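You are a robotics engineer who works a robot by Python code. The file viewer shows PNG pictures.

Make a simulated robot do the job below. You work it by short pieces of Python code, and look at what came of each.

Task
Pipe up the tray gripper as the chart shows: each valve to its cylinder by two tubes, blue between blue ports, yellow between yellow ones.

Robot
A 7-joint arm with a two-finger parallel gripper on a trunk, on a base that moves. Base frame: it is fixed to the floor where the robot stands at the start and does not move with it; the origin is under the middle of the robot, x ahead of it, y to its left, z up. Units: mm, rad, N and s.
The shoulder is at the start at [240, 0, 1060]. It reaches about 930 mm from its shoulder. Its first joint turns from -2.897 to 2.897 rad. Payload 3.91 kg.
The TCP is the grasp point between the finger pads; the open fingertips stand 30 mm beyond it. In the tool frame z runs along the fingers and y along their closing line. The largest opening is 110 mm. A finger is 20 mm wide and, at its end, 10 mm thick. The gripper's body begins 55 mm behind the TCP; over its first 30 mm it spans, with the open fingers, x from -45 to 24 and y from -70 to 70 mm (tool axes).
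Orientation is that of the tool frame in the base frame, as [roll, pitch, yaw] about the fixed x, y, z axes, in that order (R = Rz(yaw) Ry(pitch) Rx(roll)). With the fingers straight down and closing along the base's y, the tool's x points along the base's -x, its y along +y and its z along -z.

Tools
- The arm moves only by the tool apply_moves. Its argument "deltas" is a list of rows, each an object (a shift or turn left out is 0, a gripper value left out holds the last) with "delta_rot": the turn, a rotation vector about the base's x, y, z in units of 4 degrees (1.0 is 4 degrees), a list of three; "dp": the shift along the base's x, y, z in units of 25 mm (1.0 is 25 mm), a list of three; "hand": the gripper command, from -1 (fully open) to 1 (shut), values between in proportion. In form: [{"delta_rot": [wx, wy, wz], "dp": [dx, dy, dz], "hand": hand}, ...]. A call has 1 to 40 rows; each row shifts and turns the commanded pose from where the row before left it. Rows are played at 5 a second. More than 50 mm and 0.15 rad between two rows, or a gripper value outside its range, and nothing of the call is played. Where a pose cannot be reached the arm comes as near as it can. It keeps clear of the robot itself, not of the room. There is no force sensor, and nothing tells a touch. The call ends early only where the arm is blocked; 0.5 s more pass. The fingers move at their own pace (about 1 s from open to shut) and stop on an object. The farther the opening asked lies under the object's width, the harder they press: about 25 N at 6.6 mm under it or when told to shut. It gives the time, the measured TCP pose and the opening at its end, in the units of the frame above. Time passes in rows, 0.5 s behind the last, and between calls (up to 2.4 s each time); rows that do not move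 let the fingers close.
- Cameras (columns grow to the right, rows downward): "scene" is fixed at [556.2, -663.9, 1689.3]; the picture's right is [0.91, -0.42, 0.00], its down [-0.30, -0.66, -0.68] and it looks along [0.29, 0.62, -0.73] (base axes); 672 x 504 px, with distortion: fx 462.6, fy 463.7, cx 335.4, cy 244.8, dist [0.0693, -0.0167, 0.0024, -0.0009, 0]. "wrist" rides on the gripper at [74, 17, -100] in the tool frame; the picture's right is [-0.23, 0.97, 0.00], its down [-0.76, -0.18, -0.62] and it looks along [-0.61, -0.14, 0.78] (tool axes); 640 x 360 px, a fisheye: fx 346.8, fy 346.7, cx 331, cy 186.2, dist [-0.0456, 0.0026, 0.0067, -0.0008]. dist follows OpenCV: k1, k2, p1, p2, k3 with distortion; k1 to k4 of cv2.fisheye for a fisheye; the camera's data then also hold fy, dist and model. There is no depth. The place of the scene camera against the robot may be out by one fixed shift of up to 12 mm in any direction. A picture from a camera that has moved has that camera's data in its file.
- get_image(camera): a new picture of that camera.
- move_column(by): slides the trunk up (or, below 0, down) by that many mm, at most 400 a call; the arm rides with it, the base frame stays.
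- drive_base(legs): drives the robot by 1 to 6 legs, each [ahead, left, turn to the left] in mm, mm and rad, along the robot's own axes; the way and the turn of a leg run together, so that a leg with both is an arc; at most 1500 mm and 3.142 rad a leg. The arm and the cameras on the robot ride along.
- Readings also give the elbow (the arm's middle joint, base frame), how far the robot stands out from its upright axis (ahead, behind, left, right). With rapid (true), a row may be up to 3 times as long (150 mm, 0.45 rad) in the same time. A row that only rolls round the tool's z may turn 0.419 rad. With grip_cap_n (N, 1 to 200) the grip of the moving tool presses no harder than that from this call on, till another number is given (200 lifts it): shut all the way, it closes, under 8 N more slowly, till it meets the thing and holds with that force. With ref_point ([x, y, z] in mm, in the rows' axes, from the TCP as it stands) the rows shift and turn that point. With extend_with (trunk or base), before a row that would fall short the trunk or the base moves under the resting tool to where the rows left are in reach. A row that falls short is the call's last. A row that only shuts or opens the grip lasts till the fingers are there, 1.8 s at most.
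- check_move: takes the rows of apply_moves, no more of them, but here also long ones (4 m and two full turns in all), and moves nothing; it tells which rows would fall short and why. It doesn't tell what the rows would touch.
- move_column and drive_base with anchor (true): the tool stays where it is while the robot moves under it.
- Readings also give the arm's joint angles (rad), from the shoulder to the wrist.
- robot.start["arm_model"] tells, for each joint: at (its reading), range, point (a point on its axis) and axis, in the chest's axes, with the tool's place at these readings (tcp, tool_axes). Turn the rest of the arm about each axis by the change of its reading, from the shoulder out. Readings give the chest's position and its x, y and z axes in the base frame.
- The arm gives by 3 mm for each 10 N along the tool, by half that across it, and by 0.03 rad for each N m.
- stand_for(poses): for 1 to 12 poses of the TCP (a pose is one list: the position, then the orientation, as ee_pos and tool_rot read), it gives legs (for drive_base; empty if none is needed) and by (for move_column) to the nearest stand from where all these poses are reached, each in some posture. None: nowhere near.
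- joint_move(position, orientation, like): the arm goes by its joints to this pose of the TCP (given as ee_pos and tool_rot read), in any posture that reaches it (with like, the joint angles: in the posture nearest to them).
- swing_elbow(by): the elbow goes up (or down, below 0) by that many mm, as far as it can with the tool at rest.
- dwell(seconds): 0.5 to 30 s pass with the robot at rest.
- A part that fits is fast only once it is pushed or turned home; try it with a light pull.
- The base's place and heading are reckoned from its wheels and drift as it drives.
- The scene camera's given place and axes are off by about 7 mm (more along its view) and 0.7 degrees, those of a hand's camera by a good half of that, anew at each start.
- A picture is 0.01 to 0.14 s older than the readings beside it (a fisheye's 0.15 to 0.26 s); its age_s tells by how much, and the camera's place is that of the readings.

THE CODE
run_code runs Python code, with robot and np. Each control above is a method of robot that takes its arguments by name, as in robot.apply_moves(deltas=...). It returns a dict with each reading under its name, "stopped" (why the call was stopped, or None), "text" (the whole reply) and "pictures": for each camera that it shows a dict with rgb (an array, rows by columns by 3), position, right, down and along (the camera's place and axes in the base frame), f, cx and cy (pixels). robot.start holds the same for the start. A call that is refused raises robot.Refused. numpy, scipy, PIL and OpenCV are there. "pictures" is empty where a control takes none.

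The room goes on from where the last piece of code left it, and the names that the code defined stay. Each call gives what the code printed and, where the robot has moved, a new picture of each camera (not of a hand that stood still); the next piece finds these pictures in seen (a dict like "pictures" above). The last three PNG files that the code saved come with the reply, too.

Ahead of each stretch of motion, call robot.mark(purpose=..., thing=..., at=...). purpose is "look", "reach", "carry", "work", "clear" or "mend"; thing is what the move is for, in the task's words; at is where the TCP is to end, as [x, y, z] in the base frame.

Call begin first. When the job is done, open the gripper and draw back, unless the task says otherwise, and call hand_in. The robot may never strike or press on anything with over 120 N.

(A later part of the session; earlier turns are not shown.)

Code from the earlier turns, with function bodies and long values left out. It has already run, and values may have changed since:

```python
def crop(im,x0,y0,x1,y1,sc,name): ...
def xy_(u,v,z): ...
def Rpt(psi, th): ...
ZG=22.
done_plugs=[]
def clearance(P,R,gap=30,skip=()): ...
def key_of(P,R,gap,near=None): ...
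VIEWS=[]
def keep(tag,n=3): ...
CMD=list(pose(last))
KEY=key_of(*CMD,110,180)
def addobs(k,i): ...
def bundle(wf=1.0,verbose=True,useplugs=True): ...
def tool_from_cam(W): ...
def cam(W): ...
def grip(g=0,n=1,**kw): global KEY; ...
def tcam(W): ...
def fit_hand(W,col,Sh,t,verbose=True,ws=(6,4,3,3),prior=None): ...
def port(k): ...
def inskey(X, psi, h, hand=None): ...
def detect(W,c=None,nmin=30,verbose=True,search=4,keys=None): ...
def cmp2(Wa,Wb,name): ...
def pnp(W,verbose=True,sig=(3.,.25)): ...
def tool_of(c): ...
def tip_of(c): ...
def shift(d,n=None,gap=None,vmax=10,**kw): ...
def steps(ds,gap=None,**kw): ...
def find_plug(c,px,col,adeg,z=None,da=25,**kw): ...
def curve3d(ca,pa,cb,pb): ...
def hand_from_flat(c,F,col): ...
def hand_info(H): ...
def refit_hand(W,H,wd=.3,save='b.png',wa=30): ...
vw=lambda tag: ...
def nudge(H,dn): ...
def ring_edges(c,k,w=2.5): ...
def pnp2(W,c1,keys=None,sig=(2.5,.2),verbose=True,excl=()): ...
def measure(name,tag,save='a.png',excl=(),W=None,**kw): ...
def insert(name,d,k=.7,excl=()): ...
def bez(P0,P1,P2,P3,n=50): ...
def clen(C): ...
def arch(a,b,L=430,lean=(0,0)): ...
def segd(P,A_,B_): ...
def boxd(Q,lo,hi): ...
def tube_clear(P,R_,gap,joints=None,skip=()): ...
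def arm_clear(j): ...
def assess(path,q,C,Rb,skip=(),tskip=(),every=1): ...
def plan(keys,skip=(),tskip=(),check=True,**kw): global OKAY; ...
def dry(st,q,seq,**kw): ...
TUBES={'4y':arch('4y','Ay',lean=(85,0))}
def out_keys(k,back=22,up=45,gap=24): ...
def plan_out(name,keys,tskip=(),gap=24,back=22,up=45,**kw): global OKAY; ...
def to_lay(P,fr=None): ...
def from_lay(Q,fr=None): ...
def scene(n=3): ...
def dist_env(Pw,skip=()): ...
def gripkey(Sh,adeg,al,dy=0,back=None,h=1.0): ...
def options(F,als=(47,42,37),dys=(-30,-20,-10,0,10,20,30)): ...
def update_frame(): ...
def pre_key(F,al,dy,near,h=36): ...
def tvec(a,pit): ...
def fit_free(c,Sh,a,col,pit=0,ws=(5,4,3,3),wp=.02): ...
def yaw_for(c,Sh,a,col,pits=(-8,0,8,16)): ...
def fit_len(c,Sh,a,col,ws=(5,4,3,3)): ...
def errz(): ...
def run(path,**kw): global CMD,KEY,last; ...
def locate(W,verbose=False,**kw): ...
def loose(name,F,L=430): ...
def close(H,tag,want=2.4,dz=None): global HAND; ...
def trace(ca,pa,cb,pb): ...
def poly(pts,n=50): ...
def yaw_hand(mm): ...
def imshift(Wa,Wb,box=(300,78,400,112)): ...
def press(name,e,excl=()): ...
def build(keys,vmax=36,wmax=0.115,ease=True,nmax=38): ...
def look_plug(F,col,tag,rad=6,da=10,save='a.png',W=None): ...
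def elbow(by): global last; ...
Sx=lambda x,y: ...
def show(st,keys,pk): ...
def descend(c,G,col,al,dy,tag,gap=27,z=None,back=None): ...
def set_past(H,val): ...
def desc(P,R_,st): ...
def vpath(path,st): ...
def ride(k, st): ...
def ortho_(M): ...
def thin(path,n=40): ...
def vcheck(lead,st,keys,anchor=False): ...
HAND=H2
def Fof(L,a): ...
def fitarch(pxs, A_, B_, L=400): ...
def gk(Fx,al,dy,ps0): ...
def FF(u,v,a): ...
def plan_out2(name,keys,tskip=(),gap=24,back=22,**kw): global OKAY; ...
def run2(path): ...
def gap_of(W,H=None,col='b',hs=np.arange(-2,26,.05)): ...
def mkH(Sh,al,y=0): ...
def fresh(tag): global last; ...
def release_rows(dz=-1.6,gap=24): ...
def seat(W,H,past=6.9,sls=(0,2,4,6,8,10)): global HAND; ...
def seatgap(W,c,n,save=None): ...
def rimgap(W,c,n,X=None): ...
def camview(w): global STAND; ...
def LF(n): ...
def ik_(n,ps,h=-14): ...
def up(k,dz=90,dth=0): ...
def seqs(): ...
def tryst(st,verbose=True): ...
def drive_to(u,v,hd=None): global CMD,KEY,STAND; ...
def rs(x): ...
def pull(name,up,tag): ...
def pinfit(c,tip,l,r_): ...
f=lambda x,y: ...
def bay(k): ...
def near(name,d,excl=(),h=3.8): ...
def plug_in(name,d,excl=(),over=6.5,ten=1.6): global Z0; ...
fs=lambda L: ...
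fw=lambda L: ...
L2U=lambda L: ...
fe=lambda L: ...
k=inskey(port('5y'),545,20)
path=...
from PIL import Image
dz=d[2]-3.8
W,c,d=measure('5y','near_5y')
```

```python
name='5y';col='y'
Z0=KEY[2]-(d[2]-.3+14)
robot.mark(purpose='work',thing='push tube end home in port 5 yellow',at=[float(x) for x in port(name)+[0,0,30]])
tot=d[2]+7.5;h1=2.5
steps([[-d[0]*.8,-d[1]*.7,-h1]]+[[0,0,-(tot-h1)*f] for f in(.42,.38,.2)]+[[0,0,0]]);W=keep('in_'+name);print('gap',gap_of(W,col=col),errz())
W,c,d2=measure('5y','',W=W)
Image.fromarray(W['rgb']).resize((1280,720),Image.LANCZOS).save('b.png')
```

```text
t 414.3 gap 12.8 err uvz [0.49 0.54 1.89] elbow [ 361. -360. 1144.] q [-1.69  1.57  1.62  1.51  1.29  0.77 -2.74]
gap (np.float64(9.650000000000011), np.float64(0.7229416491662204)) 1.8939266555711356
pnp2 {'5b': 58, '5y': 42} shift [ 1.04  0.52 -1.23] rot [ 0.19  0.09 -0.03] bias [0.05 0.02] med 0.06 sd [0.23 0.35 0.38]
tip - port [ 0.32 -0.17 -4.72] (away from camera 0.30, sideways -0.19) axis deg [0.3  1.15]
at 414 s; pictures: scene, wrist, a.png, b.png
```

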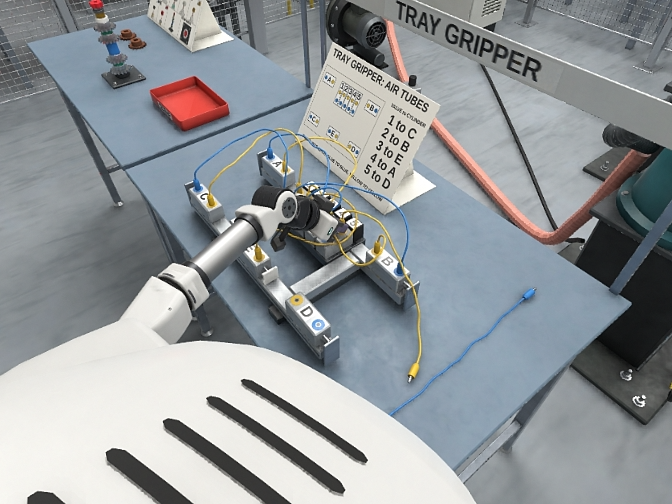

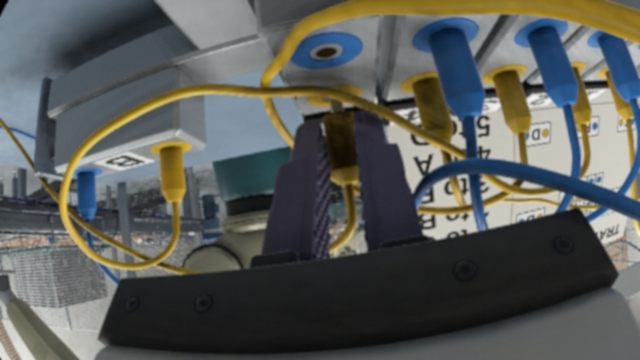

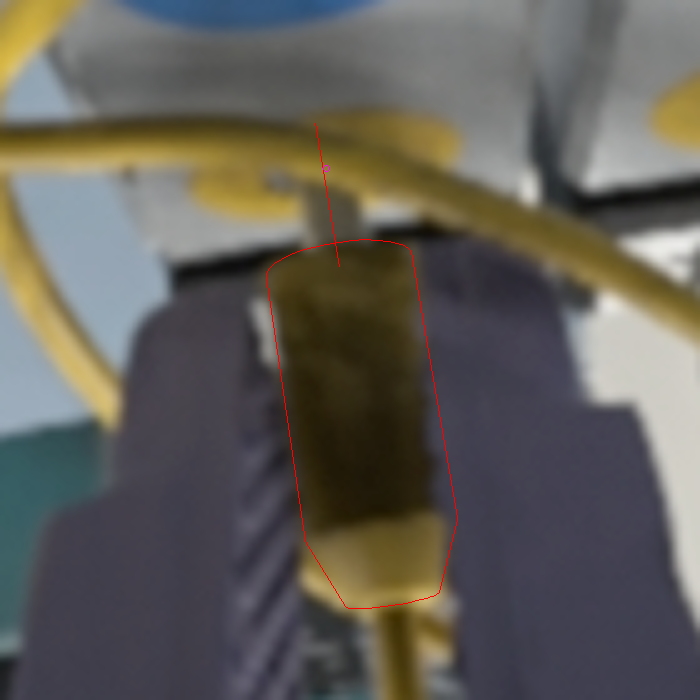

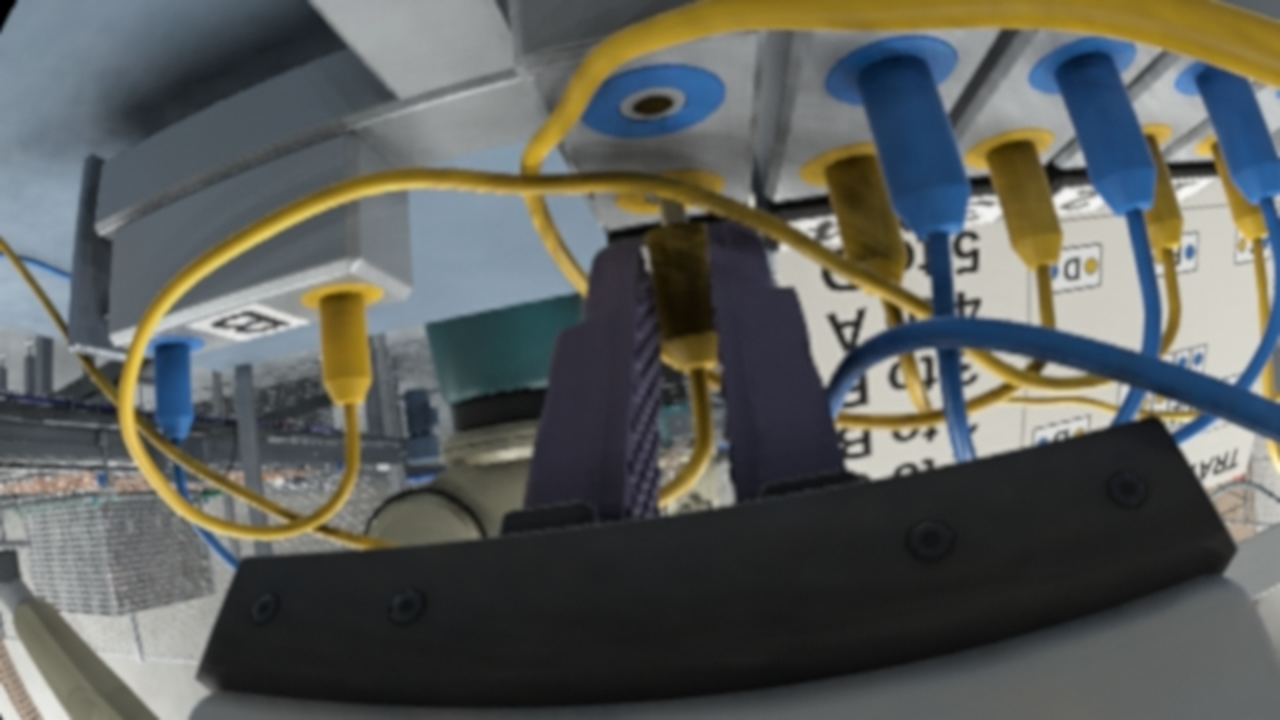

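```python
print(Z0,KEY[2])
rest=KEY[2]-(Z0-6.5)
steps([[0,0,-rest*f] for f in(.38,.36,.26,0,0)]);W1=keep('home_5y');g1=gap_of(W1,col='y');zr=key_of(W1['P'],W1['R'],0,KEY[3])[2]
print('home gap',g1,'neutral by picture %.1f by reading %.1f'%(Z0,zr))
W,c,d2=measure('5y','',W=W1)
Image.fromarray(W['rgb']).resize((1280,720),Image.LANCZOS).save('b.png')
```

```text
957.6741276131193 963.8741276131192
t 415.4 gap 12.8 err uvz [0.76 0.78 4.49] elbow [ 361. -357. 1135.] q [-1.69  1.55  1.63  1.5   1.29  0.76 -2.72]
home gap (np.float64(25.350000000000023), np.float64(0.08479435502808007)) neutral by picture 957.7 by reading 955.9
pnp2 {'5b': 51} shift [ 4.44  0.3  -3.28] rot [0.   0.01 0.38] bias [-0.97  0.12] med 0.11 sd [0.38 0.39 1.2 ]
tip - port [  3.3   -0.04 -15.91] (away from camera 3.28, sideways -0.33) axis deg [0.79 1.51]
at 415 s; pictures: scene, wrist, a.png, b.png
```

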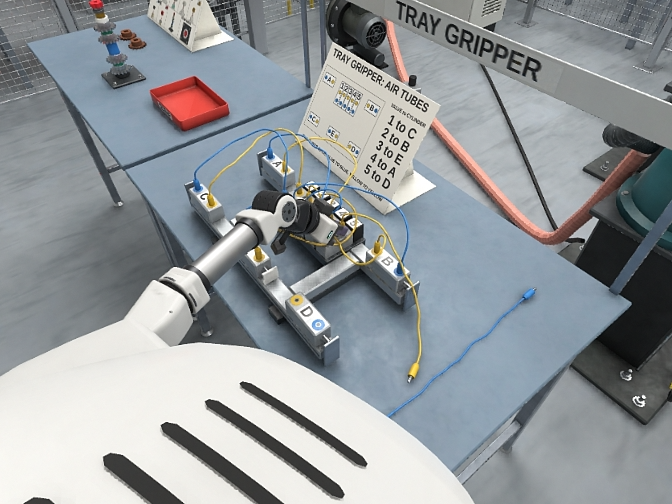

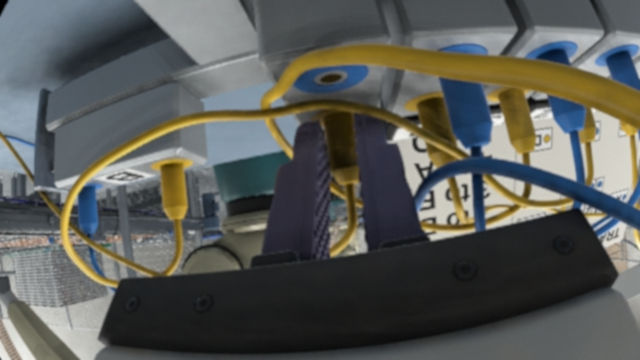

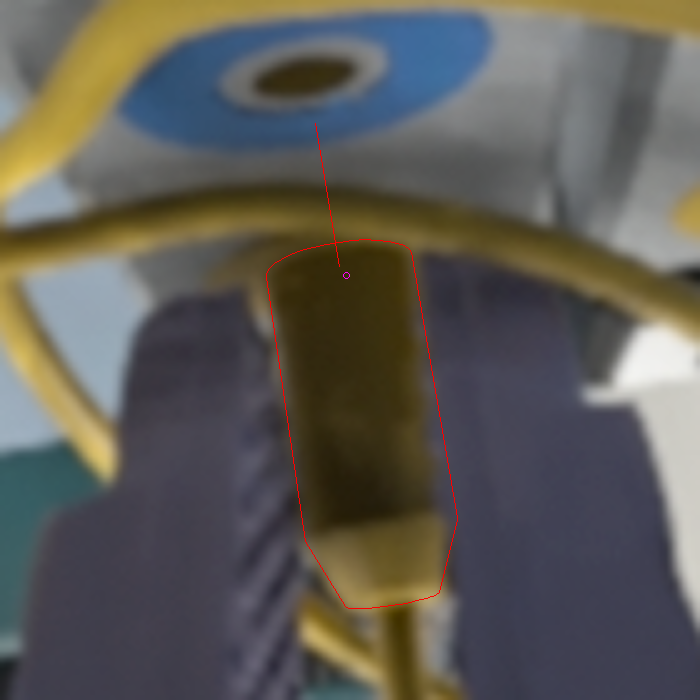

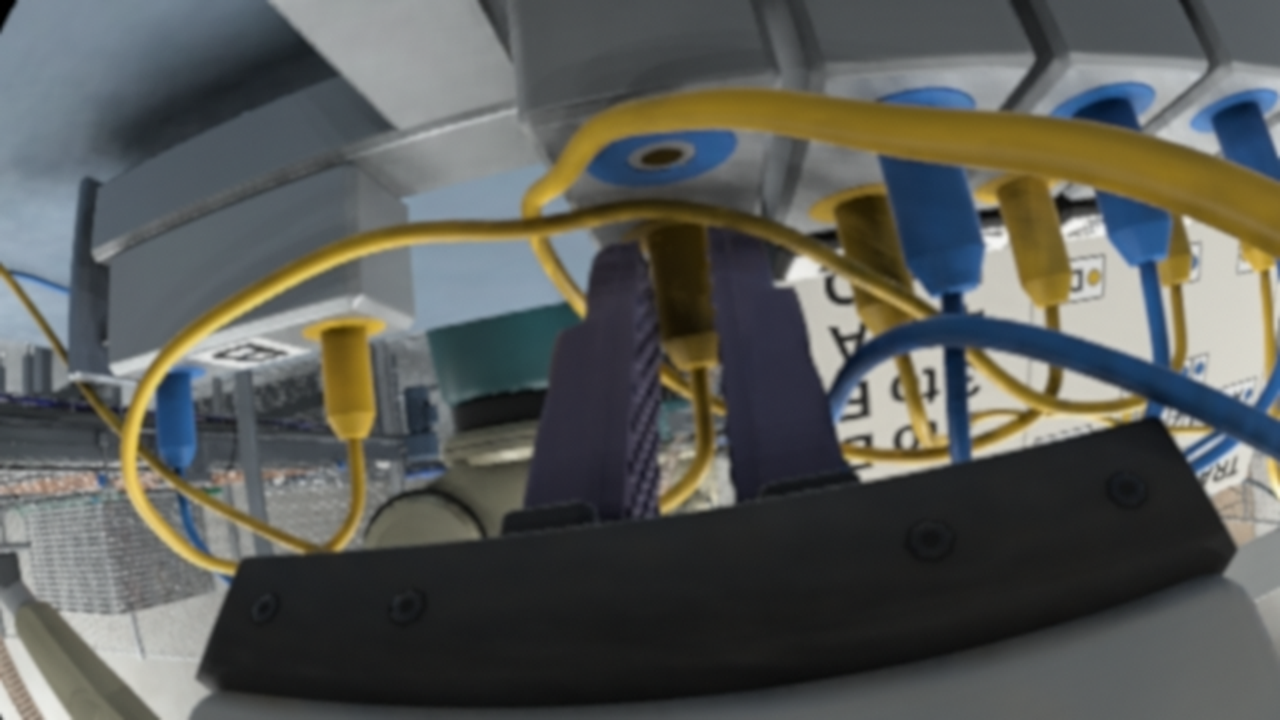

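```python
Wz=keep('home_5y',n=8)
im=Wz['rgb'].astype(float);im=(255*(im/255)**.6).clip(0,255).astype(np.uint8)
crop(im,290,80,400,150,10,'a.png')
print([ (v['tag'],round(key_of(v['P'],v['R'],0,545)[2],1)) for v in VIEWS if v['tag'].startswith(('home_','pull_'))][-16:])
```

```text
[('home_4b', 956.2), ('pull_4b', 956.3), ('home_Cb', 955.6), ('pull_Cb', 957.0), ('home_1b', 958.4), ('pull_1b', 959.2), ('home_1b', 958.6), ('home_3b', 958.5), ('home_3b', 958.5), ('pull_3b', 958.7), ('home_Eb', 958.1), ('pull_Eb', 958.2), ('home_Ey', 958.0), ('pull_Ey', 956.6), ('home_5y', 955.9), ('home_5y', 955.9)]
at 415 s; pictures: a.png
```

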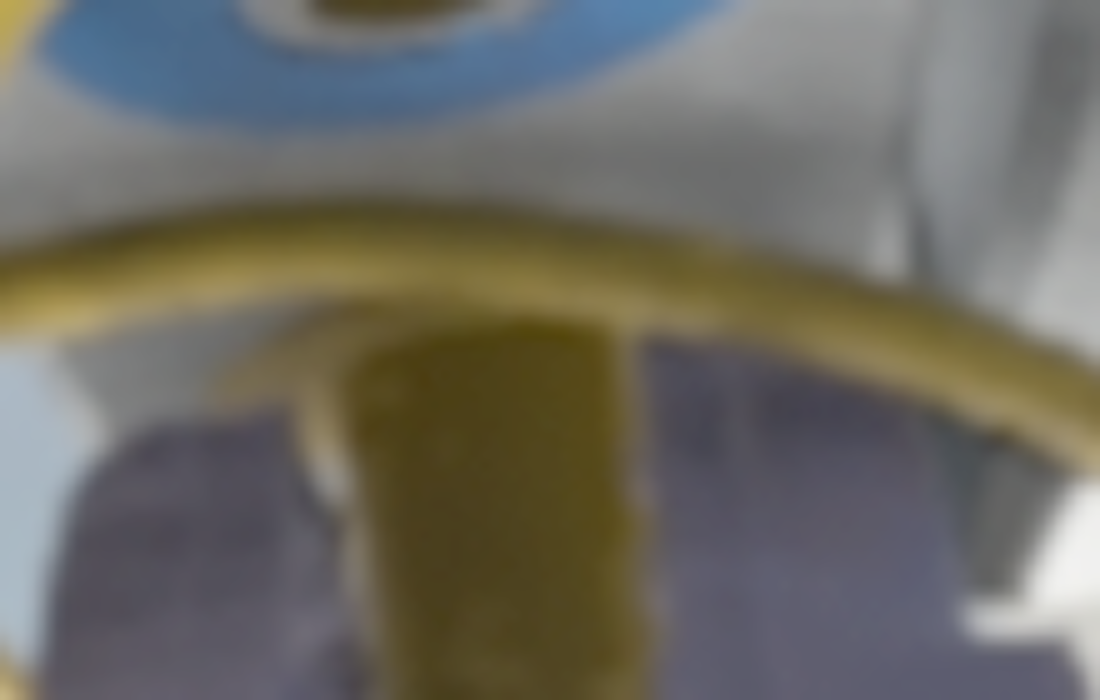

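```python
Z0=956.8;up=Z0+1.6-KEY[2]
steps([[0,0,up*f] for f in(.45,.4,.15,0,0)]);W=keep('pull_5y',n=6);k=key_of(W['P'],W['R'],0,KEY[3]);print('read',k[2],'cmd',KEY[2])
im=W['rgb'].astype(float);im=(255*(im/255)**.6).clip(0,255).astype(np.uint8)
crop(im,290,80,400,150,10,'a.png')
```

```text
t 416.5 gap 12.8 err uvz [ 1.29  0.86 -2.43] elbow [ 366. -360. 1140.] q [-1.69  1.56  1.63  1.5   1.29  0.77 -2.74]
read 955.9908975143504 cmd 958.4
at 417 s; pictures: scene, wrist, a.png
```

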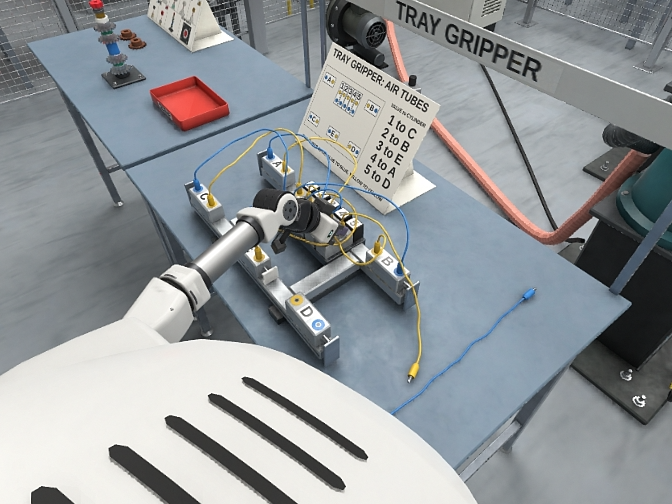

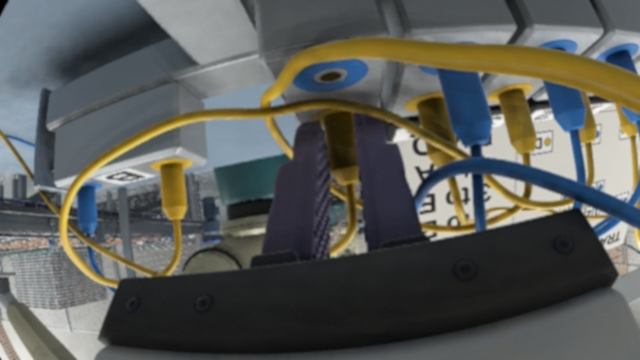

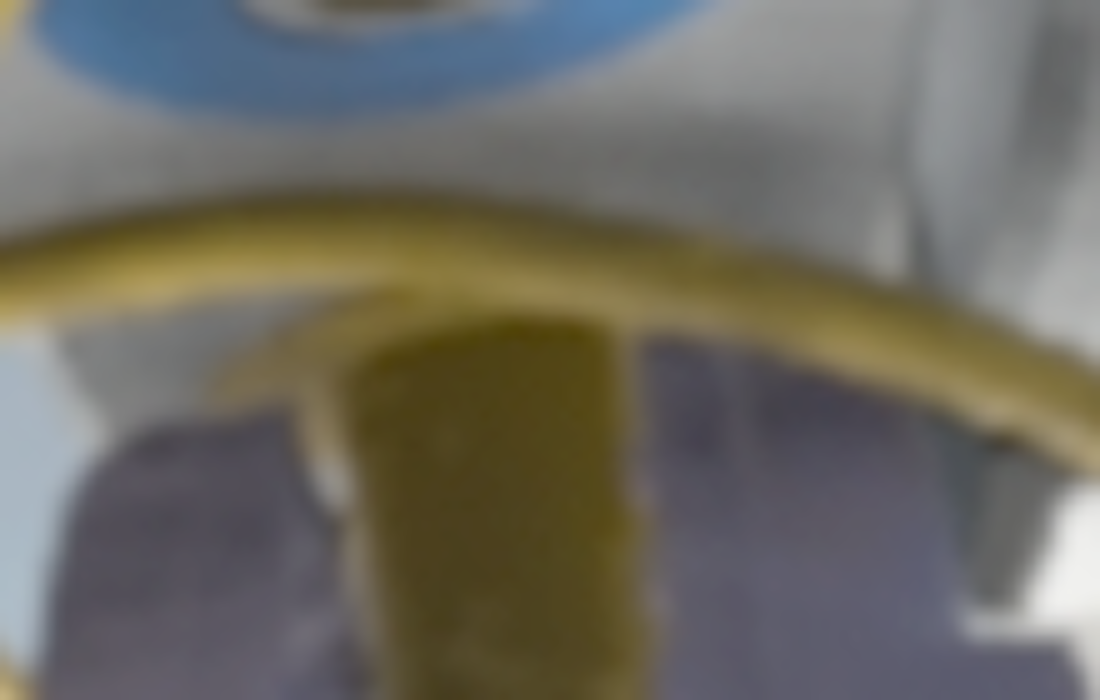

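```python
done_plugs.append('5y')
Sc=scene(5)
crop(Sc['rgb'],250,150,570,430,4,'a.png')
F=find_plug(Sc,(529,294),'b',1)
FY=find_plug(Sc,(414,373),'y',215)
print(TUBES.keys() if isinstance(TUBES,dict) else len(TUBES))
```

```text
plug shoulder [1124.61 -523.68  856.2 ] a 2.6 rms 0.12 23
plug shoulder [ 770.54 -508.8   856.2 ] a 204.9 rms 0.29 28
dict_keys(['4y', '3y', 'Bb', 'By', 'Cy', 'Ab', 'Cb', '3b'])
at 417 s; pictures: a.png
```

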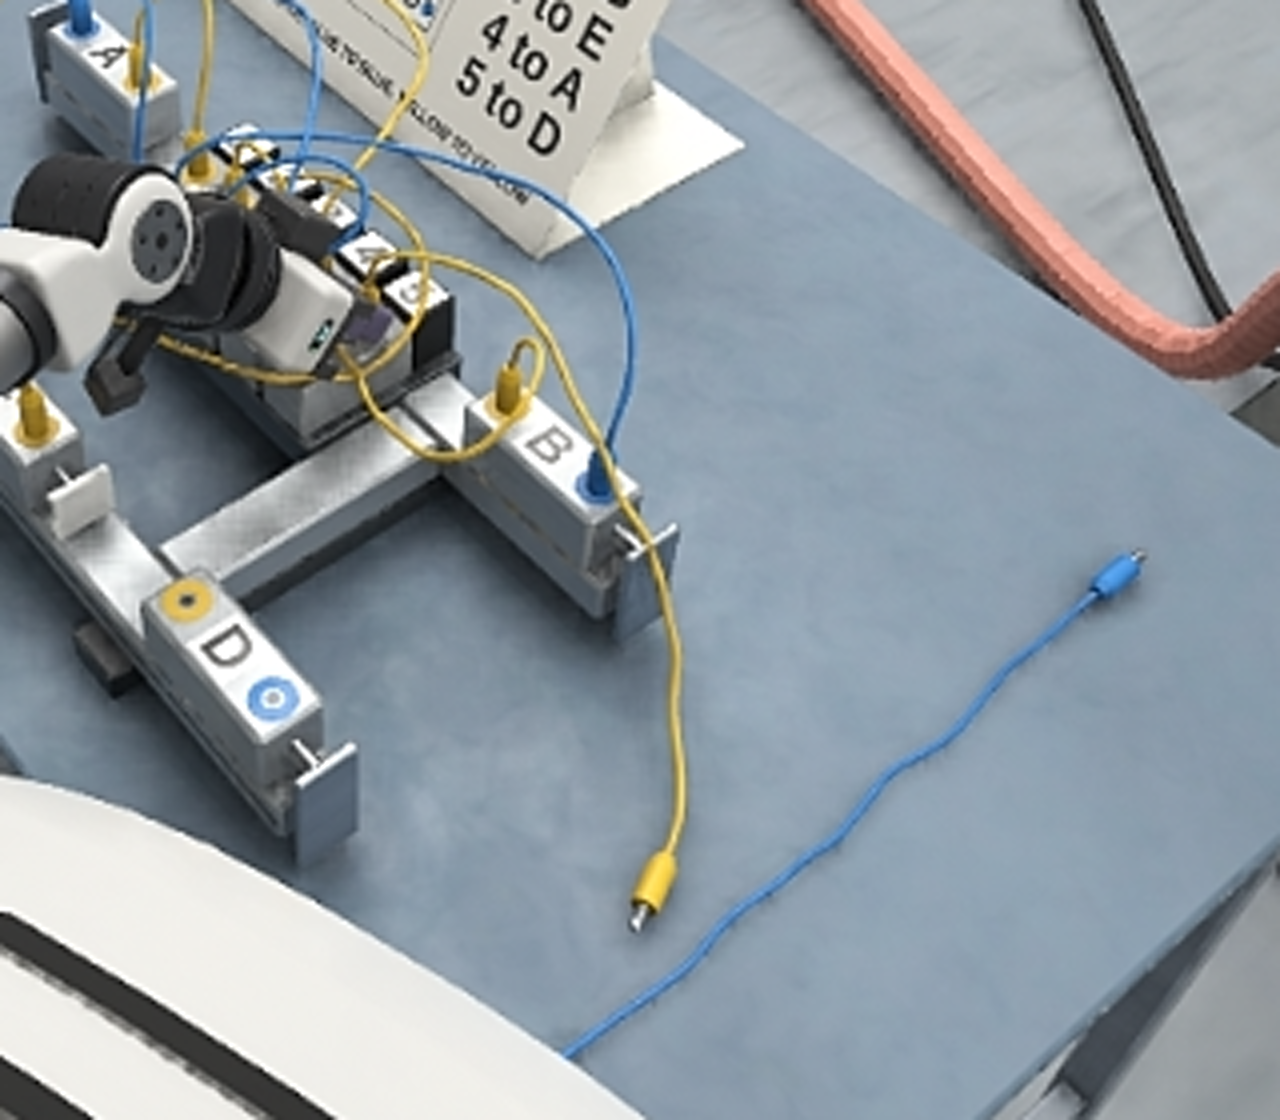

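```python
print([np.round(p[3],0).tolist() for p in path[::3]])
for k_,v in TUBES.items(): print(k_,np.round(v[::max(1,len(v)//14)]).astype(int).tolist())
options(F)
```

```text
[[838.0, -820.0, 1128.0, 348.0, -8.0, 0.0], [886.0, -757.0, 1146.0, 366.0, -7.0, 0.0], [920.0, -691.0, 1158.0, 386.0, -6.0, 0.0], [925.0, -626.0, 1160.0, 405.0, -4.0, 0.0], [925.0, -560.0, 1157.0, 425.0, -1.0, 0.0], [925.0, -500.0, 1153.0, 444.0, 2.0, 0.0], [922.0, -452.0, 1147.0, 463.0, 7.0, 0.0], [894.0, -418.0, 1131.0, 481.0, 14.0, 0.0], [856.0, -387.0, 1108.0, 499.0, 23.0, 0.0], [828.0, -350.0, 1080.0, 516.0, 31.0, 0.0], [823.0, -301.0, 1047.0, 534.0, 40.0, 0.0], [834.0, -216.0, 1001.0, 545.0, 45.0, 0.0]]
4y [[854, -143, 971], [863, -142, 999], [875, -139, 1019], [896, -132, 1034], [921, -121, 1047], [943, -108, 1054], [961, -91, 1057], [979, -68, 1059], [990, -42, 1060], [991, -17, 1060], [981, 10, 1057], [966, 34, 1053], [950, 51, 1048], [926, 64, 1038], [902, 73, 1024], [887, 77, 1007], [879, 79, 981]]
3y [[852, -98, 971], [861, -108, 996], [880, -127, 1000], [888, -153, 996], [892, -178, 984], [885, -199, 968], [865, -208, 951], [838, -209, 945], [811, -205, 947], [786, -192, 949], [767, -175, 958], [747, -161, 971], [729, -145, 986], [709, -132, 1004], [684, -129, 1009], [666, -133, 997]]
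Bb [[812, -59, 971], [815, -60, 1000], [822, -64, 1020], [837, -78, 1036], [857, -98, 1047], [873, -118, 1051], [890, -140, 1053], [906, -163, 1054], [918, -188, 1055], [922, -212, 1055], [921, -239, 1054], [919, -267, 1050], [915, -293, 1045], [910, -315, 1038], [895, -335, 1024], [882, -348, 1005], [878, -353, 981]]
By [[852, -56, 971], [858, -68, 996], [861, -87, 1000], [861, -112, 998], [853, -133, 990], [846, -153, 980], [840, -174, 970], [832, -195, 962], [825, -218, 958], [815, -239, 952], [812, -263, 954], [816, -286, 960], [829, -302, 971], [845, -309, 989], [865, -303, 998], [875, -288, 997]]
Cy [[664, 85, 971], [673, 80, 994], [685, 74, 1015], [700, 68, 1034], [719, 57, 1047], [738, 50, 1062], [757, 46, 1078], [777, 43, 1095], [798, 40, 1106], [822, 32, 1112], [846, 23, 1109], [864, 12, 1097], [872, 2, 1076], [874, -6, 1051], [869, -12, 1027], [863, -14, 1003], [856, -13, 979]]
Ab [[874, 153, 971], [877, 143, 995], [881, 127, 1013], [885, 106, 1029], [890, 84, 1043], [894, 62, 1054], [897, 37, 1062], [898, 12, 1068], [898, -13, 1071], [896, -39, 1074], [892, -64, 1076], [881, -87, 1073], [864, -105, 1065], [847, -120, 1052], [831, -131, 1035], [818, -137, 1014], [809, -140, 990]]
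Cb [[662, 153, 971], [665, 151, 997], [670, 147, 1022], [677, 141, 1044], [689, 130, 1064], [704, 117, 1082], [719, 104, 1097], [737, 88, 1110], [755, 72, 1119], [772, 55, 1118], [791, 35, 1110], [805, 18, 1098], [811, 7, 1081], [815, -2, 1056], [817, -8, 1029], [815, -12, 1005], [811, -15, 980]]
3b [[810, -99, 971], [812, -105, 997], [817, -116, 1021], [825, -133, 1041], [827, -155, 1057], [828, -181, 1066], [815, -204, 1059], [794, -208, 1046], [770, -199, 1031], [758, -183, 1020], [749, -156, 1011], [737, -133, 1010], [721, -111, 1010], [703, -91, 1010], [679, -72, 1007], [665, -64, 995]]
47 -30:wrist/B 45 | -20:wrist/B 54 | -10:wrist/B 71 | 0:wrist/B 96 | 10:body/B 112 | 20:body/B 129 | 30:body/spost 138
42 -30:wrist/B 64 | -20:wrist/B 72 | -10:wrist/B 87 | 0:wrist/B 106 | 10:body/B 117 | 20:body/B 131 | 30:body/spost 133
37 -30:wrist/B 85 | -20:wrist/B 91 | -10:wrist/B 103 | 0:wrist/B 117 | 10:body/B 123 | 20:body/B 134 | 30:body/spost 128
at 417 s; pictures: none, as the robot has not moved
```

```python
def polyline(P,ds=4):
    P=np.array(P,float);L=np.r_[0,np.cumsum(np.linalg.norm(np.diff(P,axis=0),axis=1))];s=np.arange(0,L[-1],ds)
    return np.c_[[np.interp(s,L,P[:,i]) for i in range(3)]].T
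TUBES['5y']=polyline([(853,-182,971),(855,-184,995),(862,-200,1012),(872,-230,1015),(880,-270,1000),(878,-310,985),(868,-350,965),(860,-400,940),(835,-445,900),(810,-480,870),(795,-497,858)])
def hand_al(al):
    a=np.radians(al);t=np.array([np.cos(np.pi/2-np.radians(90-al)),0,np.sin(np.pi/2-np.radians(90-al))]);n=np.array([t[2],0,-t[0]])
    c1=np.array([10,0,30.]);c2=np.array([-10,0,30.]);Sh=(c1@t+2.2)*t+(c2@n+6.9)*n
    return dict(t=t,Sh=Sh)
print(HAND['Sh'],HAND['t'],hand_al(45.3))
for al in (40,45,50):
    for ps in (535,545,555,560):
        k=inskey(port('5b'),ps,-14,hand_al(al));R_=Rpt(k[3],k[4]);P=xy_(*k[:3])-ZG*R_[:,2];cl=clearance(P,R_,13,('p5b',))
        print(al,ps,round(k[4]),{n:v for n,v in cl.items() if v[0]<30},tube_clear(P,R_,13,None,('3b','By','3y')))
```

```text
[ 6.23 -0.1  36.58] [0.7  0.01 0.71] {'t': array([0.7 , 0.  , 0.71]), 'Sh': array([ 6.35,  0.  , 36.71])}
40 535 50 {'cam': (-5.0, 'pEy'), 'fing': (1.8, 'valves')} (18.4, 'Ab', 'fing')
40 545 50 {'cam': (13.6, 'E'), 'fing': (1.8, 'valves')} (21.8, 'Ab', 'fing')
40 555 50 {'cam': (18.0, 'E'), 'fing': (1.8, 'valves')} (25.8, 'Ab', 'fing')
40 560 50 {'cam': (20.9, 'E'), 'fing': (1.8, 'valves')} (27.9, 'Ab', 'fing')
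45 535 45 {'cam': (0.9, 'pEy'), 'fing': (1.8, 'valves')} (17.9, 'Ab', 'fing')
45 545 45 {'cam': (13.7, 'pEy'), 'fing': (1.8, 'valves')} (21.0, 'Ab', 'fing')
45 555 45 {'cam': (29.7, 'E'), 'fing': (1.8, 'valves')} (24.7, 'Ab', 'fing')
45 560 45 {'fing': (1.8, 'valves')} (26.7, 'Ab', 'fing')
50 535 40 {'cam': (12.3, 'pEy'), 'fing': (1.8, 'valves')} (17.5, 'Ab', 'fing')
50 545 40 {'cam': (19.1, 'pEy'), 'fing': (1.8, 'valves')} (20.2, 'Ab', 'fing')
50 555 40 {'fing': (1.8, 'valves')} (23.6, 'Ab', 'fing')
50 560 40 {'fing': (1.8, 'valves')} (25.5, 'Ab', 'fing')
at 417 s; pictures: none, as the robot has not moved
```

```python
k=pre_key(F,47,0,370)
keys=[[818,-225,995,545,43,28],[812,-305,1055,532,36,30],[835,-365,1105,505,22,32],[920,-440,1110,455,-5,32],[1040,-505,1020,395,-35,32],k]
path=plan_out2('5y',keys,tskip=('3b','By','3y'),gap=21)
print(k)
for p in path[:14]:
    print(np.round(p[3]),[ (n,tube_clear(p[0],p[1],p[2],None,tuple(x for x in TUBES if x!=n))[::2]) for n in ('3b','By','5y','Bb')])
```

```text
36 rows; hand {'cam': (23.3, 'pEy', 0), 'fing': (11.2, 'p4b', 0)} | tubes (9.2, '5y', 'fing', 0) | arm (112.9, 'B', 35) | ik err 0.0 margin (0.11, 7, 3) q [-0.99  1.51  1.74  1.64  2.22  0.74 -0.83] elbow [ 610. -397. 1117.]
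check: every row is in reach
[np.float64(1105.1565342723177), np.float64(-524.5620426300566), np.float64(899.4695224579158), np.float64(362.60662626027823), -47, 32]
[ 845. -184.  957.  545.   45.    0.] [('3b', (-25.8, 'body')), ('By', (-6.2, 'fing')), ('5y', (3.8, 'fing')), ('Bb', (50.1, 'body'))]
[ 845. -184.  957.  545.   45.   21.] [('3b', (-25.8, 'body')), ('By', (-4.2, 'fing')), ('5y', (8.8, 'fing')), ('Bb', (50.1, 'body'))]
[ 835. -185.  969.  545.   45.   21.] [('3b', (-16.2, 'body')), ('By', (-4.2, 'fing')), ('5y', (9.2, 'fing')), ('Bb', (57.7, 'body'))]
[ 823. -200.  985.  545.   44.   24.] [('3b', (0.6, 'fing')), ('By', (12.5, 'fing')), ('5y', (18.4, 'fing')), ('Bb', (79.0, 'body'))]
[ 817. -232.  999.  545.   43.   28.] [('3b', (-3.0, 'fing')), ('By', (28.7, 'fing')), ('5y', (32.1, 'fing')), ('Bb', (98.7, 'fing'))]
[ 814. -261. 1020.  542.   41.   29.] [('3b', (19.0, 'fing')), ('By', (39.7, 'fing')), ('5y', (43.4, 'fing')), ('Bb', (81.4, 'fing'))]
[ 812. -288. 1041.  536.   38.   30.] [('3b', (45.1, 'fing')), ('By', (52.0, 'fing')), ('5y', (58.9, 'fing')), ('Bb', (72.9, 'fing'))]
[ 812. -310. 1059.  530.   35.   30.] [('3b', (67.2, 'fing')), ('By', (66.4, 'fing')), ('5y', (76.7, 'fing')), ('Bb', (77.8, 'fing'))]
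[ 815. -327. 1075.  525.   32.   31.] [('3b', (83.8, 'body')), ('By', (75.4, 'fing')), ('5y', (90.6, 'fing')), ('Bb', (81.1, 'fing'))]
[ 820. -339. 1088.  519.   29.   31.] [('3b', (97.0, 'body')), ('By', (84.4, 'fing')), ('5y', (100.2, 'fing')), ('Bb', (80.7, 'fing'))]
[ 826. -350. 1098.  513.   26.   32.] [('3b', (110.5, 'body')), ('By', (92.9, 'fing')), ('5y', (108.1, 'fing')), ('Bb', (81.8, 'fing'))]
[ 832. -360. 1104.  508.   23.   32.] [('3b', (123.8, 'body')), ('By', (99.6, 'fing')), ('5y', (113.8, 'fing')), ('Bb', (83.2, 'fing'))]
[ 839. -371. 1106.  502.   20.   32.] [('3b', (136.6, 'body')), ('By', (103.9, 'fing')), ('5y', (116.9, 'fing')), ('Bb', (82.5, 'fing'))]
[ 846. -380. 1107.  496.   17.   32.] [('3b', (145.1, 'cam')), ('By', (109.0, 'fing')), ('5y', (120.0, 'fing')), ('Bb', (81.3, 'fing'))]
at 417 s; pictures: scene, wrist
```

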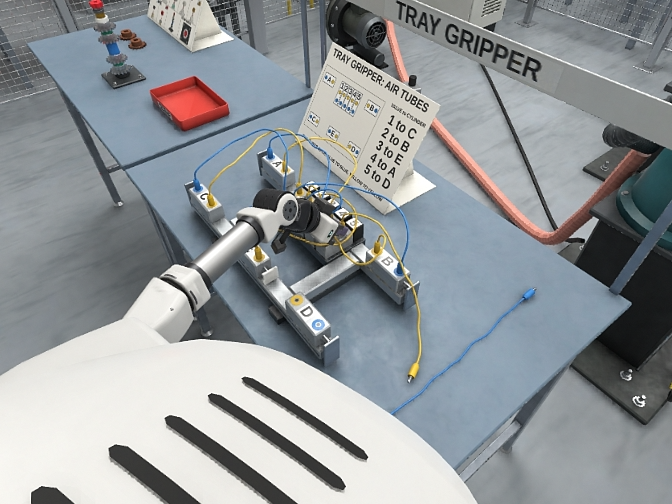

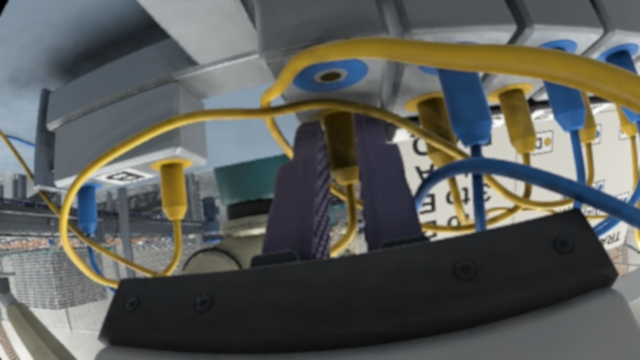

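```python
robot.mark(purpose='clear',thing='yellow tube end in port 5 yellow',at=[float(x) for x in path[2][0]])
run(path[:3]) if False else None
robot.mark(purpose='reach',thing='end of the last blue tube',at=[float(x) for x in path[-1][0]])
run(path+[path[-1]])
W,c,G=look_plug(F,'b','pre_B3b',rad=8)
```

```text
t 424.9 gap 31.7 err uvz [ 1.34 -0.77  0.03] elbow [ 615. -401. 1137.] q [-0.97  1.57  1.8   1.64  2.22  0.7  -0.89]
plug shoulder [1122.29 -523.68  855.32] a 1.7 rms 0.07 z by length 852.4 by size 856.9 97
hand key [1105.73 -526.75  898.75  362.68  -47.08   32.  ] cmd [1105.16 -524.56  899.47  362.61  -47.     32.  ]
at 425 s; pictures: scene, wrist, a.png
```

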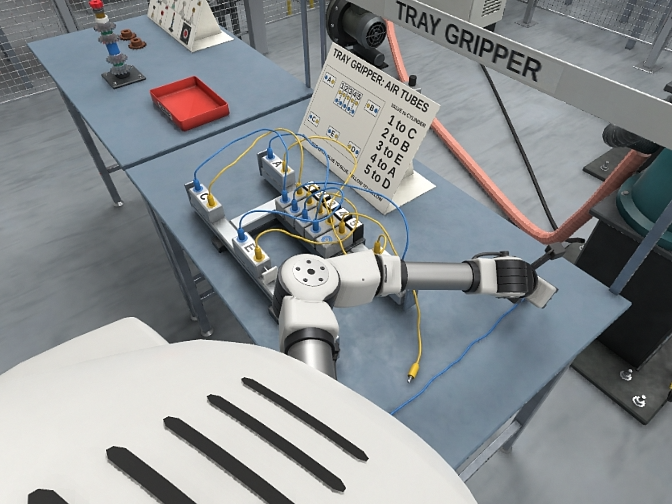

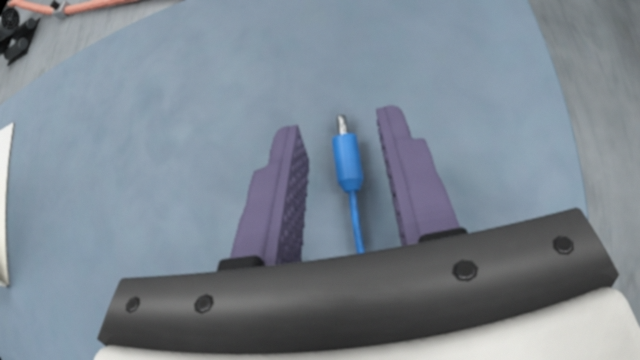

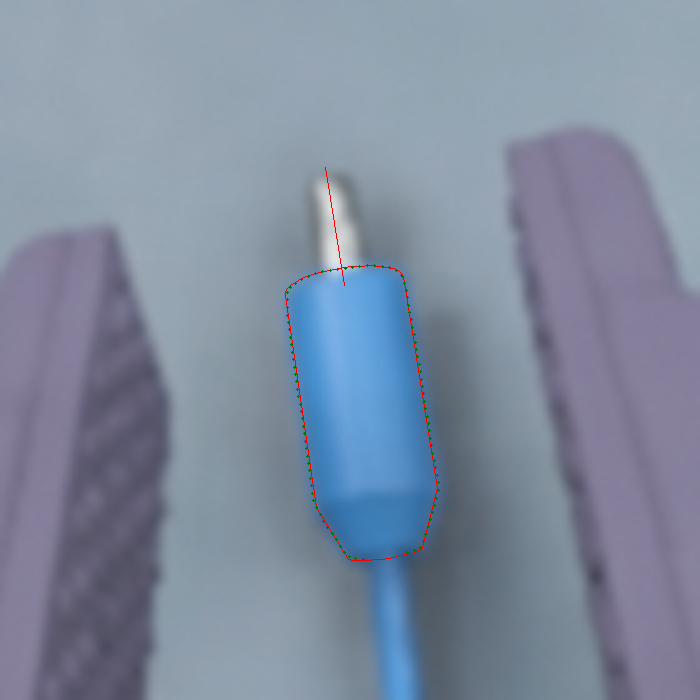

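```python
W,c,G,H=descend(c,G,'b',47,0,'at_B3b',back=17.1)
Sc=scene(5);crop(Sc['rgb'],170,110,450,340,4,'b.png')
```

```text
5 rows; hand {'conn': (33.2, 'table', 4), 'fing': (0.9, 'table', 4)} | tubes (87.6, '5y', 'fore', 4) | arm (88.3, 'B', 4) | ik err 0.0 margin (0.59, 5, 4) q [-0.97  1.47  1.79  1.6   2.27  0.68 -0.83] elbow [ 611. -401. 1100.]
t 426.2 gap 27.9 err uvz [-0.29  1.53  0.66] elbow [ 615. -400. 1112.] q [-0.97  1.5   1.83  1.6   2.27  0.66 -0.88]
plug shoulder [1122.08 -522.26  855.22] a 2.1 rms 0.08 z by length 852.2 by size 856.9 117
hand key [1106.48 -523.79  863.76  361.9   -47.09   27.  ] cmd [1105.73 -523.36  863.34  361.74  -47.     27.  ]
Sh [ 4.4  -0.   39.27] alpha 47.09 | far corner: 16.6 behind, 4.2 past axis | near corner 3.0 behind
at 426 s; pictures: scene, wrist, a.png, b.png
```

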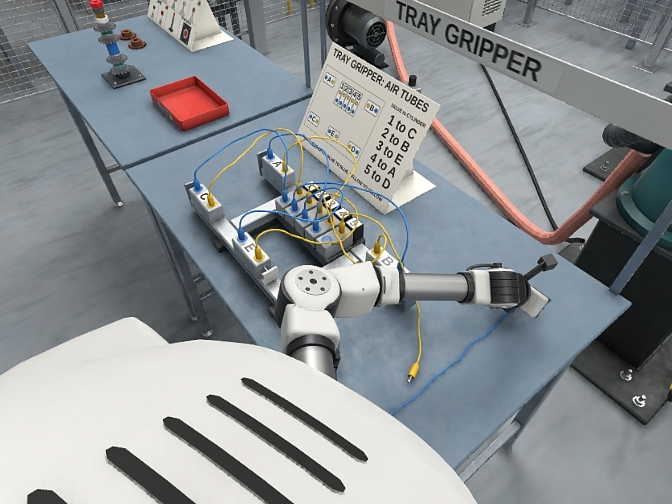

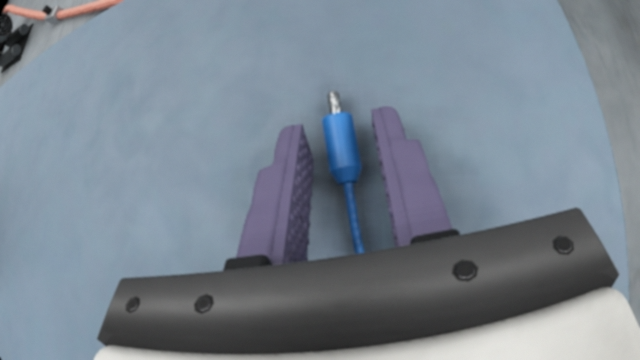

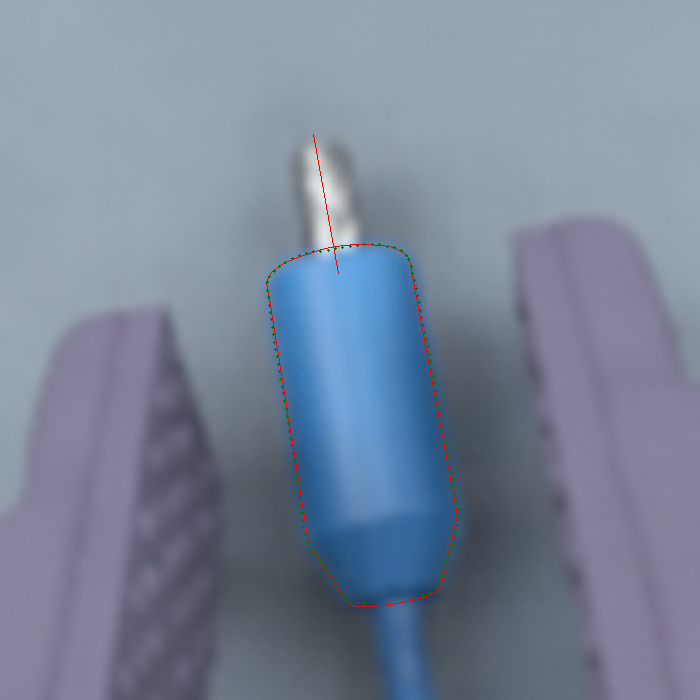

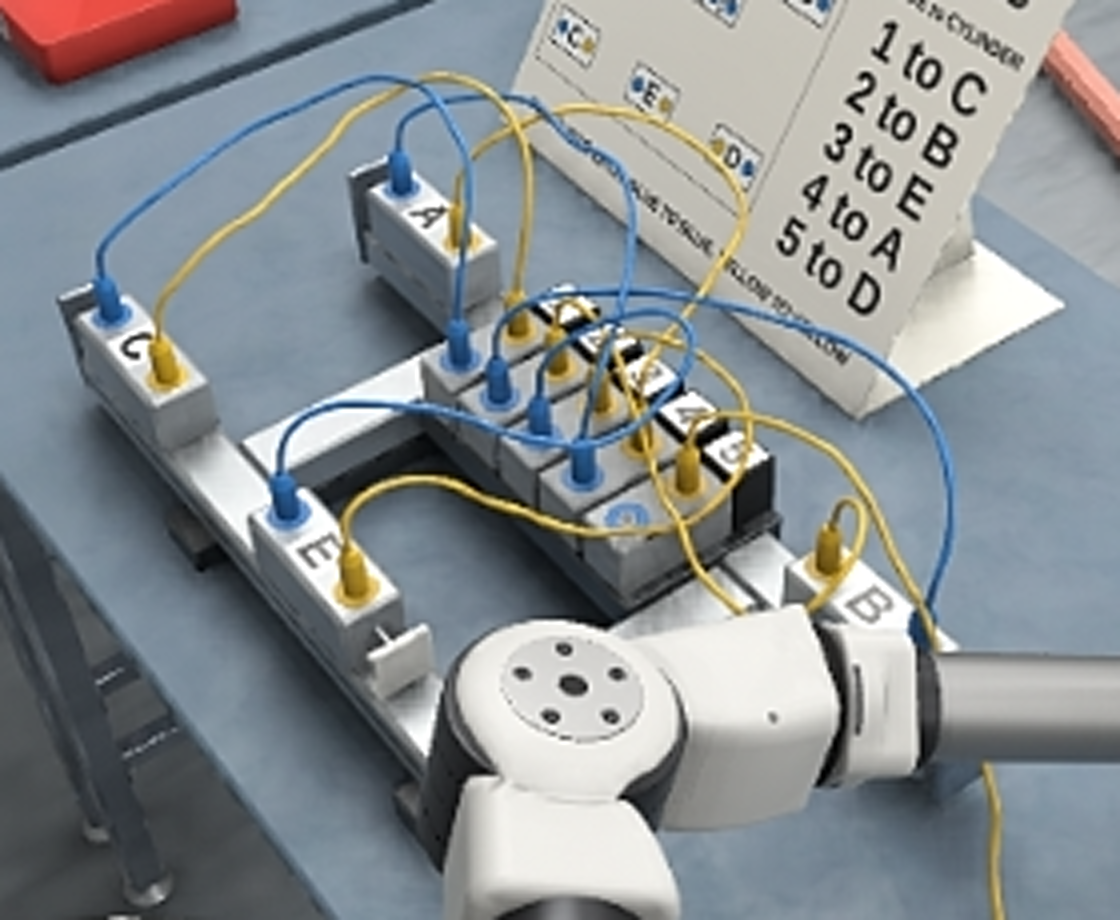

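```python
robot.mark(purpose='reach',thing='grip the end of the last blue tube',at=[float(x) for x in CMD[0]])
close(H,'held_B3b');set_past(HAND,6.9);hand_info(HAND)
```

```text
t 427.0 stopped None gap 12.6 q [-0.967, 1.503, 1.831, 1.6, 2.271, 0.656, -0.876] elbow [ 614.56 -400.01 1112.1 ] chest z 1145.7
slide -0.23 lateral -0.37 toward camera 2.05 yaw 0.7 tilt 0.0 rms 0.11 n 97
Sh [ 5.72 -0.08 37.74] alpha 47.09 | far corner: 16.4 behind, 6.2 past axis | near corner 2.7 behind
t [0.68 0.01 0.73]
Sh [ 6.03 -0.02 37.11] alpha 47.09 | far corner: 16.1 behind, 6.9 past axis | near corner 2.5 behind
at 427 s; pictures: scene, wrist, b.png
```

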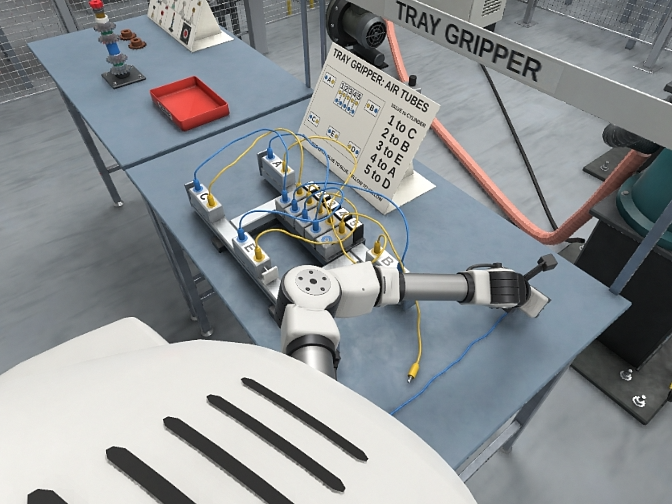

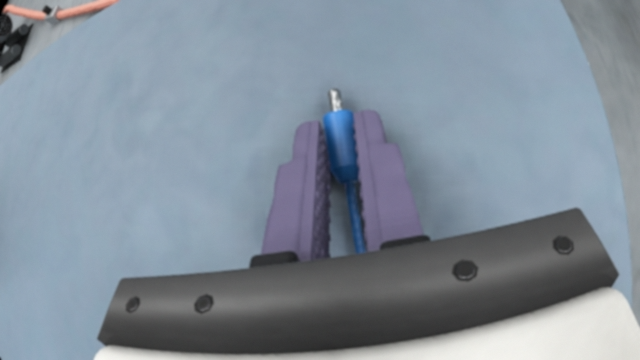

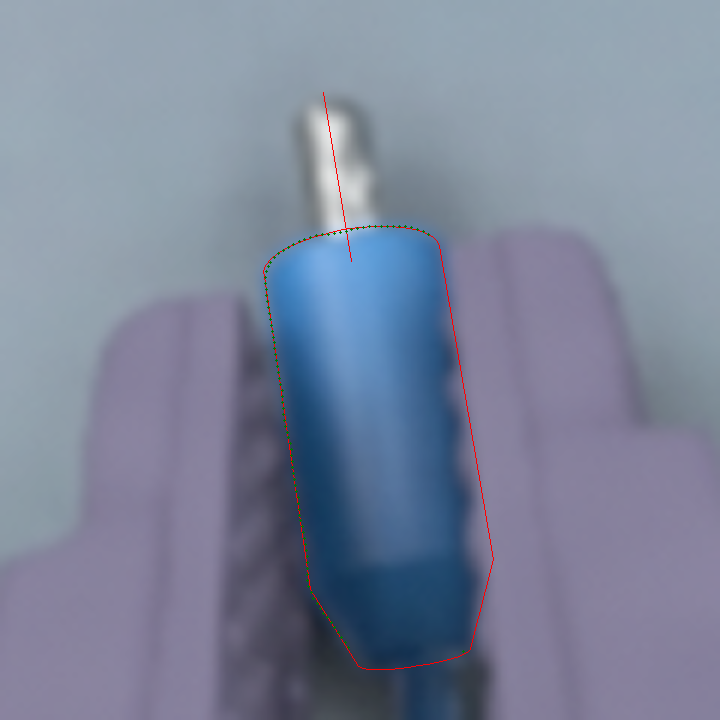

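```python
k=inskey(port('5b'),552,18);print(np.round(k,1))
keys=[[1100,-523,885,363,-47,0],[1060,-520,985,380,-38,0],[985,-505,1095,415,-18,0],[915,-465,1135,455,3,0],[850,-395,1115,495,22,0],[808,-310,1055,530,37,0],[800,-240,1006,549,k[4],0],k]
path=plan(keys,tskip=('3b',))
for p in path[-12:]:
    print(np.round(p[3]),[ (n,tube_clear(p[0],p[1],13,None,tuple(x for x in TUBES if x!=n))[::2]) for n in ('3b','By','5y','3y')])
```

```text
[ 805.3 -183.9  988.   552.    42.9    0. ]
36 rows; hand {'fing': (16.5, 'table', 0)} | tubes (23.1, 'Ab', 'fing', 35) | arm (100.7, 'B', 0) | ik err 9.3 margin (0.0, 7, 32) q [-1.79  1.64  1.61  1.63  1.38  0.78 -2.95] elbow [ 327. -370. 1168.]
check: every row is in reach
[ 846. -389. 1112.  498.   23.    0.] [('3b', (143.1, 'cam')), ('By', (120.7, 'fing')), ('5y', (131.7, 'fing')), ('3y', (218.2, 'fing'))]
[ 837. -376. 1105.  504.   26.    0.] [('3b', (131.0, 'body')), ('By', (108.5, 'fing')), ('5y', (122.0, 'fing')), ('3y', (204.8, 'fing'))]
[ 829. -362. 1095.  510.   29.    0.] [('3b', (111.5, 'body')), ('By', (95.8, 'fing')), ('5y', (111.9, 'fing')), ('3y', (190.4, 'fing'))]
[ 821. -348. 1084.  516.   31.    0.] [('3b', (94.2, 'body')), ('By', (83.4, 'fing')), ('5y', (102.3, 'fing')), ('3y', (173.9, 'fing'))]
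[ 814. -332. 1072.  522.   34.    0.] [('3b', (80.3, 'body')), ('By', (73.0, 'fing')), ('5y', (93.3, 'fing')), ('3y', (154.5, 'fing'))]
[ 809. -315. 1059.  528.   36.    0.] [('3b', (70.6, 'body')), ('By', (66.0, 'fing')), ('5y', (83.3, 'fing')), ('3y', (133.9, 'fing'))]
[ 806. -297. 1045.  534.   39.    0.] [('3b', (62.6, 'body')), ('By', (59.3, 'fing')), ('5y', (72.7, 'fing')), ('3y', (112.8, 'fing'))]
[ 803. -279. 1031.  541.   41.    0.] [('3b', (45.4, 'fing')), ('By', (51.0, 'fing')), ('5y', (64.0, 'fing')), ('3y', (90.7, 'fing'))]
[ 800. -255. 1014.  547.   43.    0.] [('3b', (25.0, 'fing')), ('By', (44.3, 'fing')), ('5y', (58.0, 'fing')), ('3y', (63.5, 'fing'))]
[ 801. -222.  999.  551.   43.    0.] [('3b', (0.5, 'fing')), ('By', (34.5, 'fing')), ('5y', (46.8, 'fing')), ('3y', (37.1, 'fing'))]
[ 804. -196.  991.  552.   43.    0.] [('3b', (-5.6, 'fing')), ('By', (27.1, 'fing')), ('5y', (38.0, 'fing')), ('3y', (27.2, 'body'))]
[ 805. -184.  988.  552.   43.    0.] [('3b', (-5.3, 'fing')), ('By', (24.9, 'fing')), ('5y', (33.4, 'fing')), ('3y', (24.0, 'body'))]
at 427 s; pictures: scene, wrist
```

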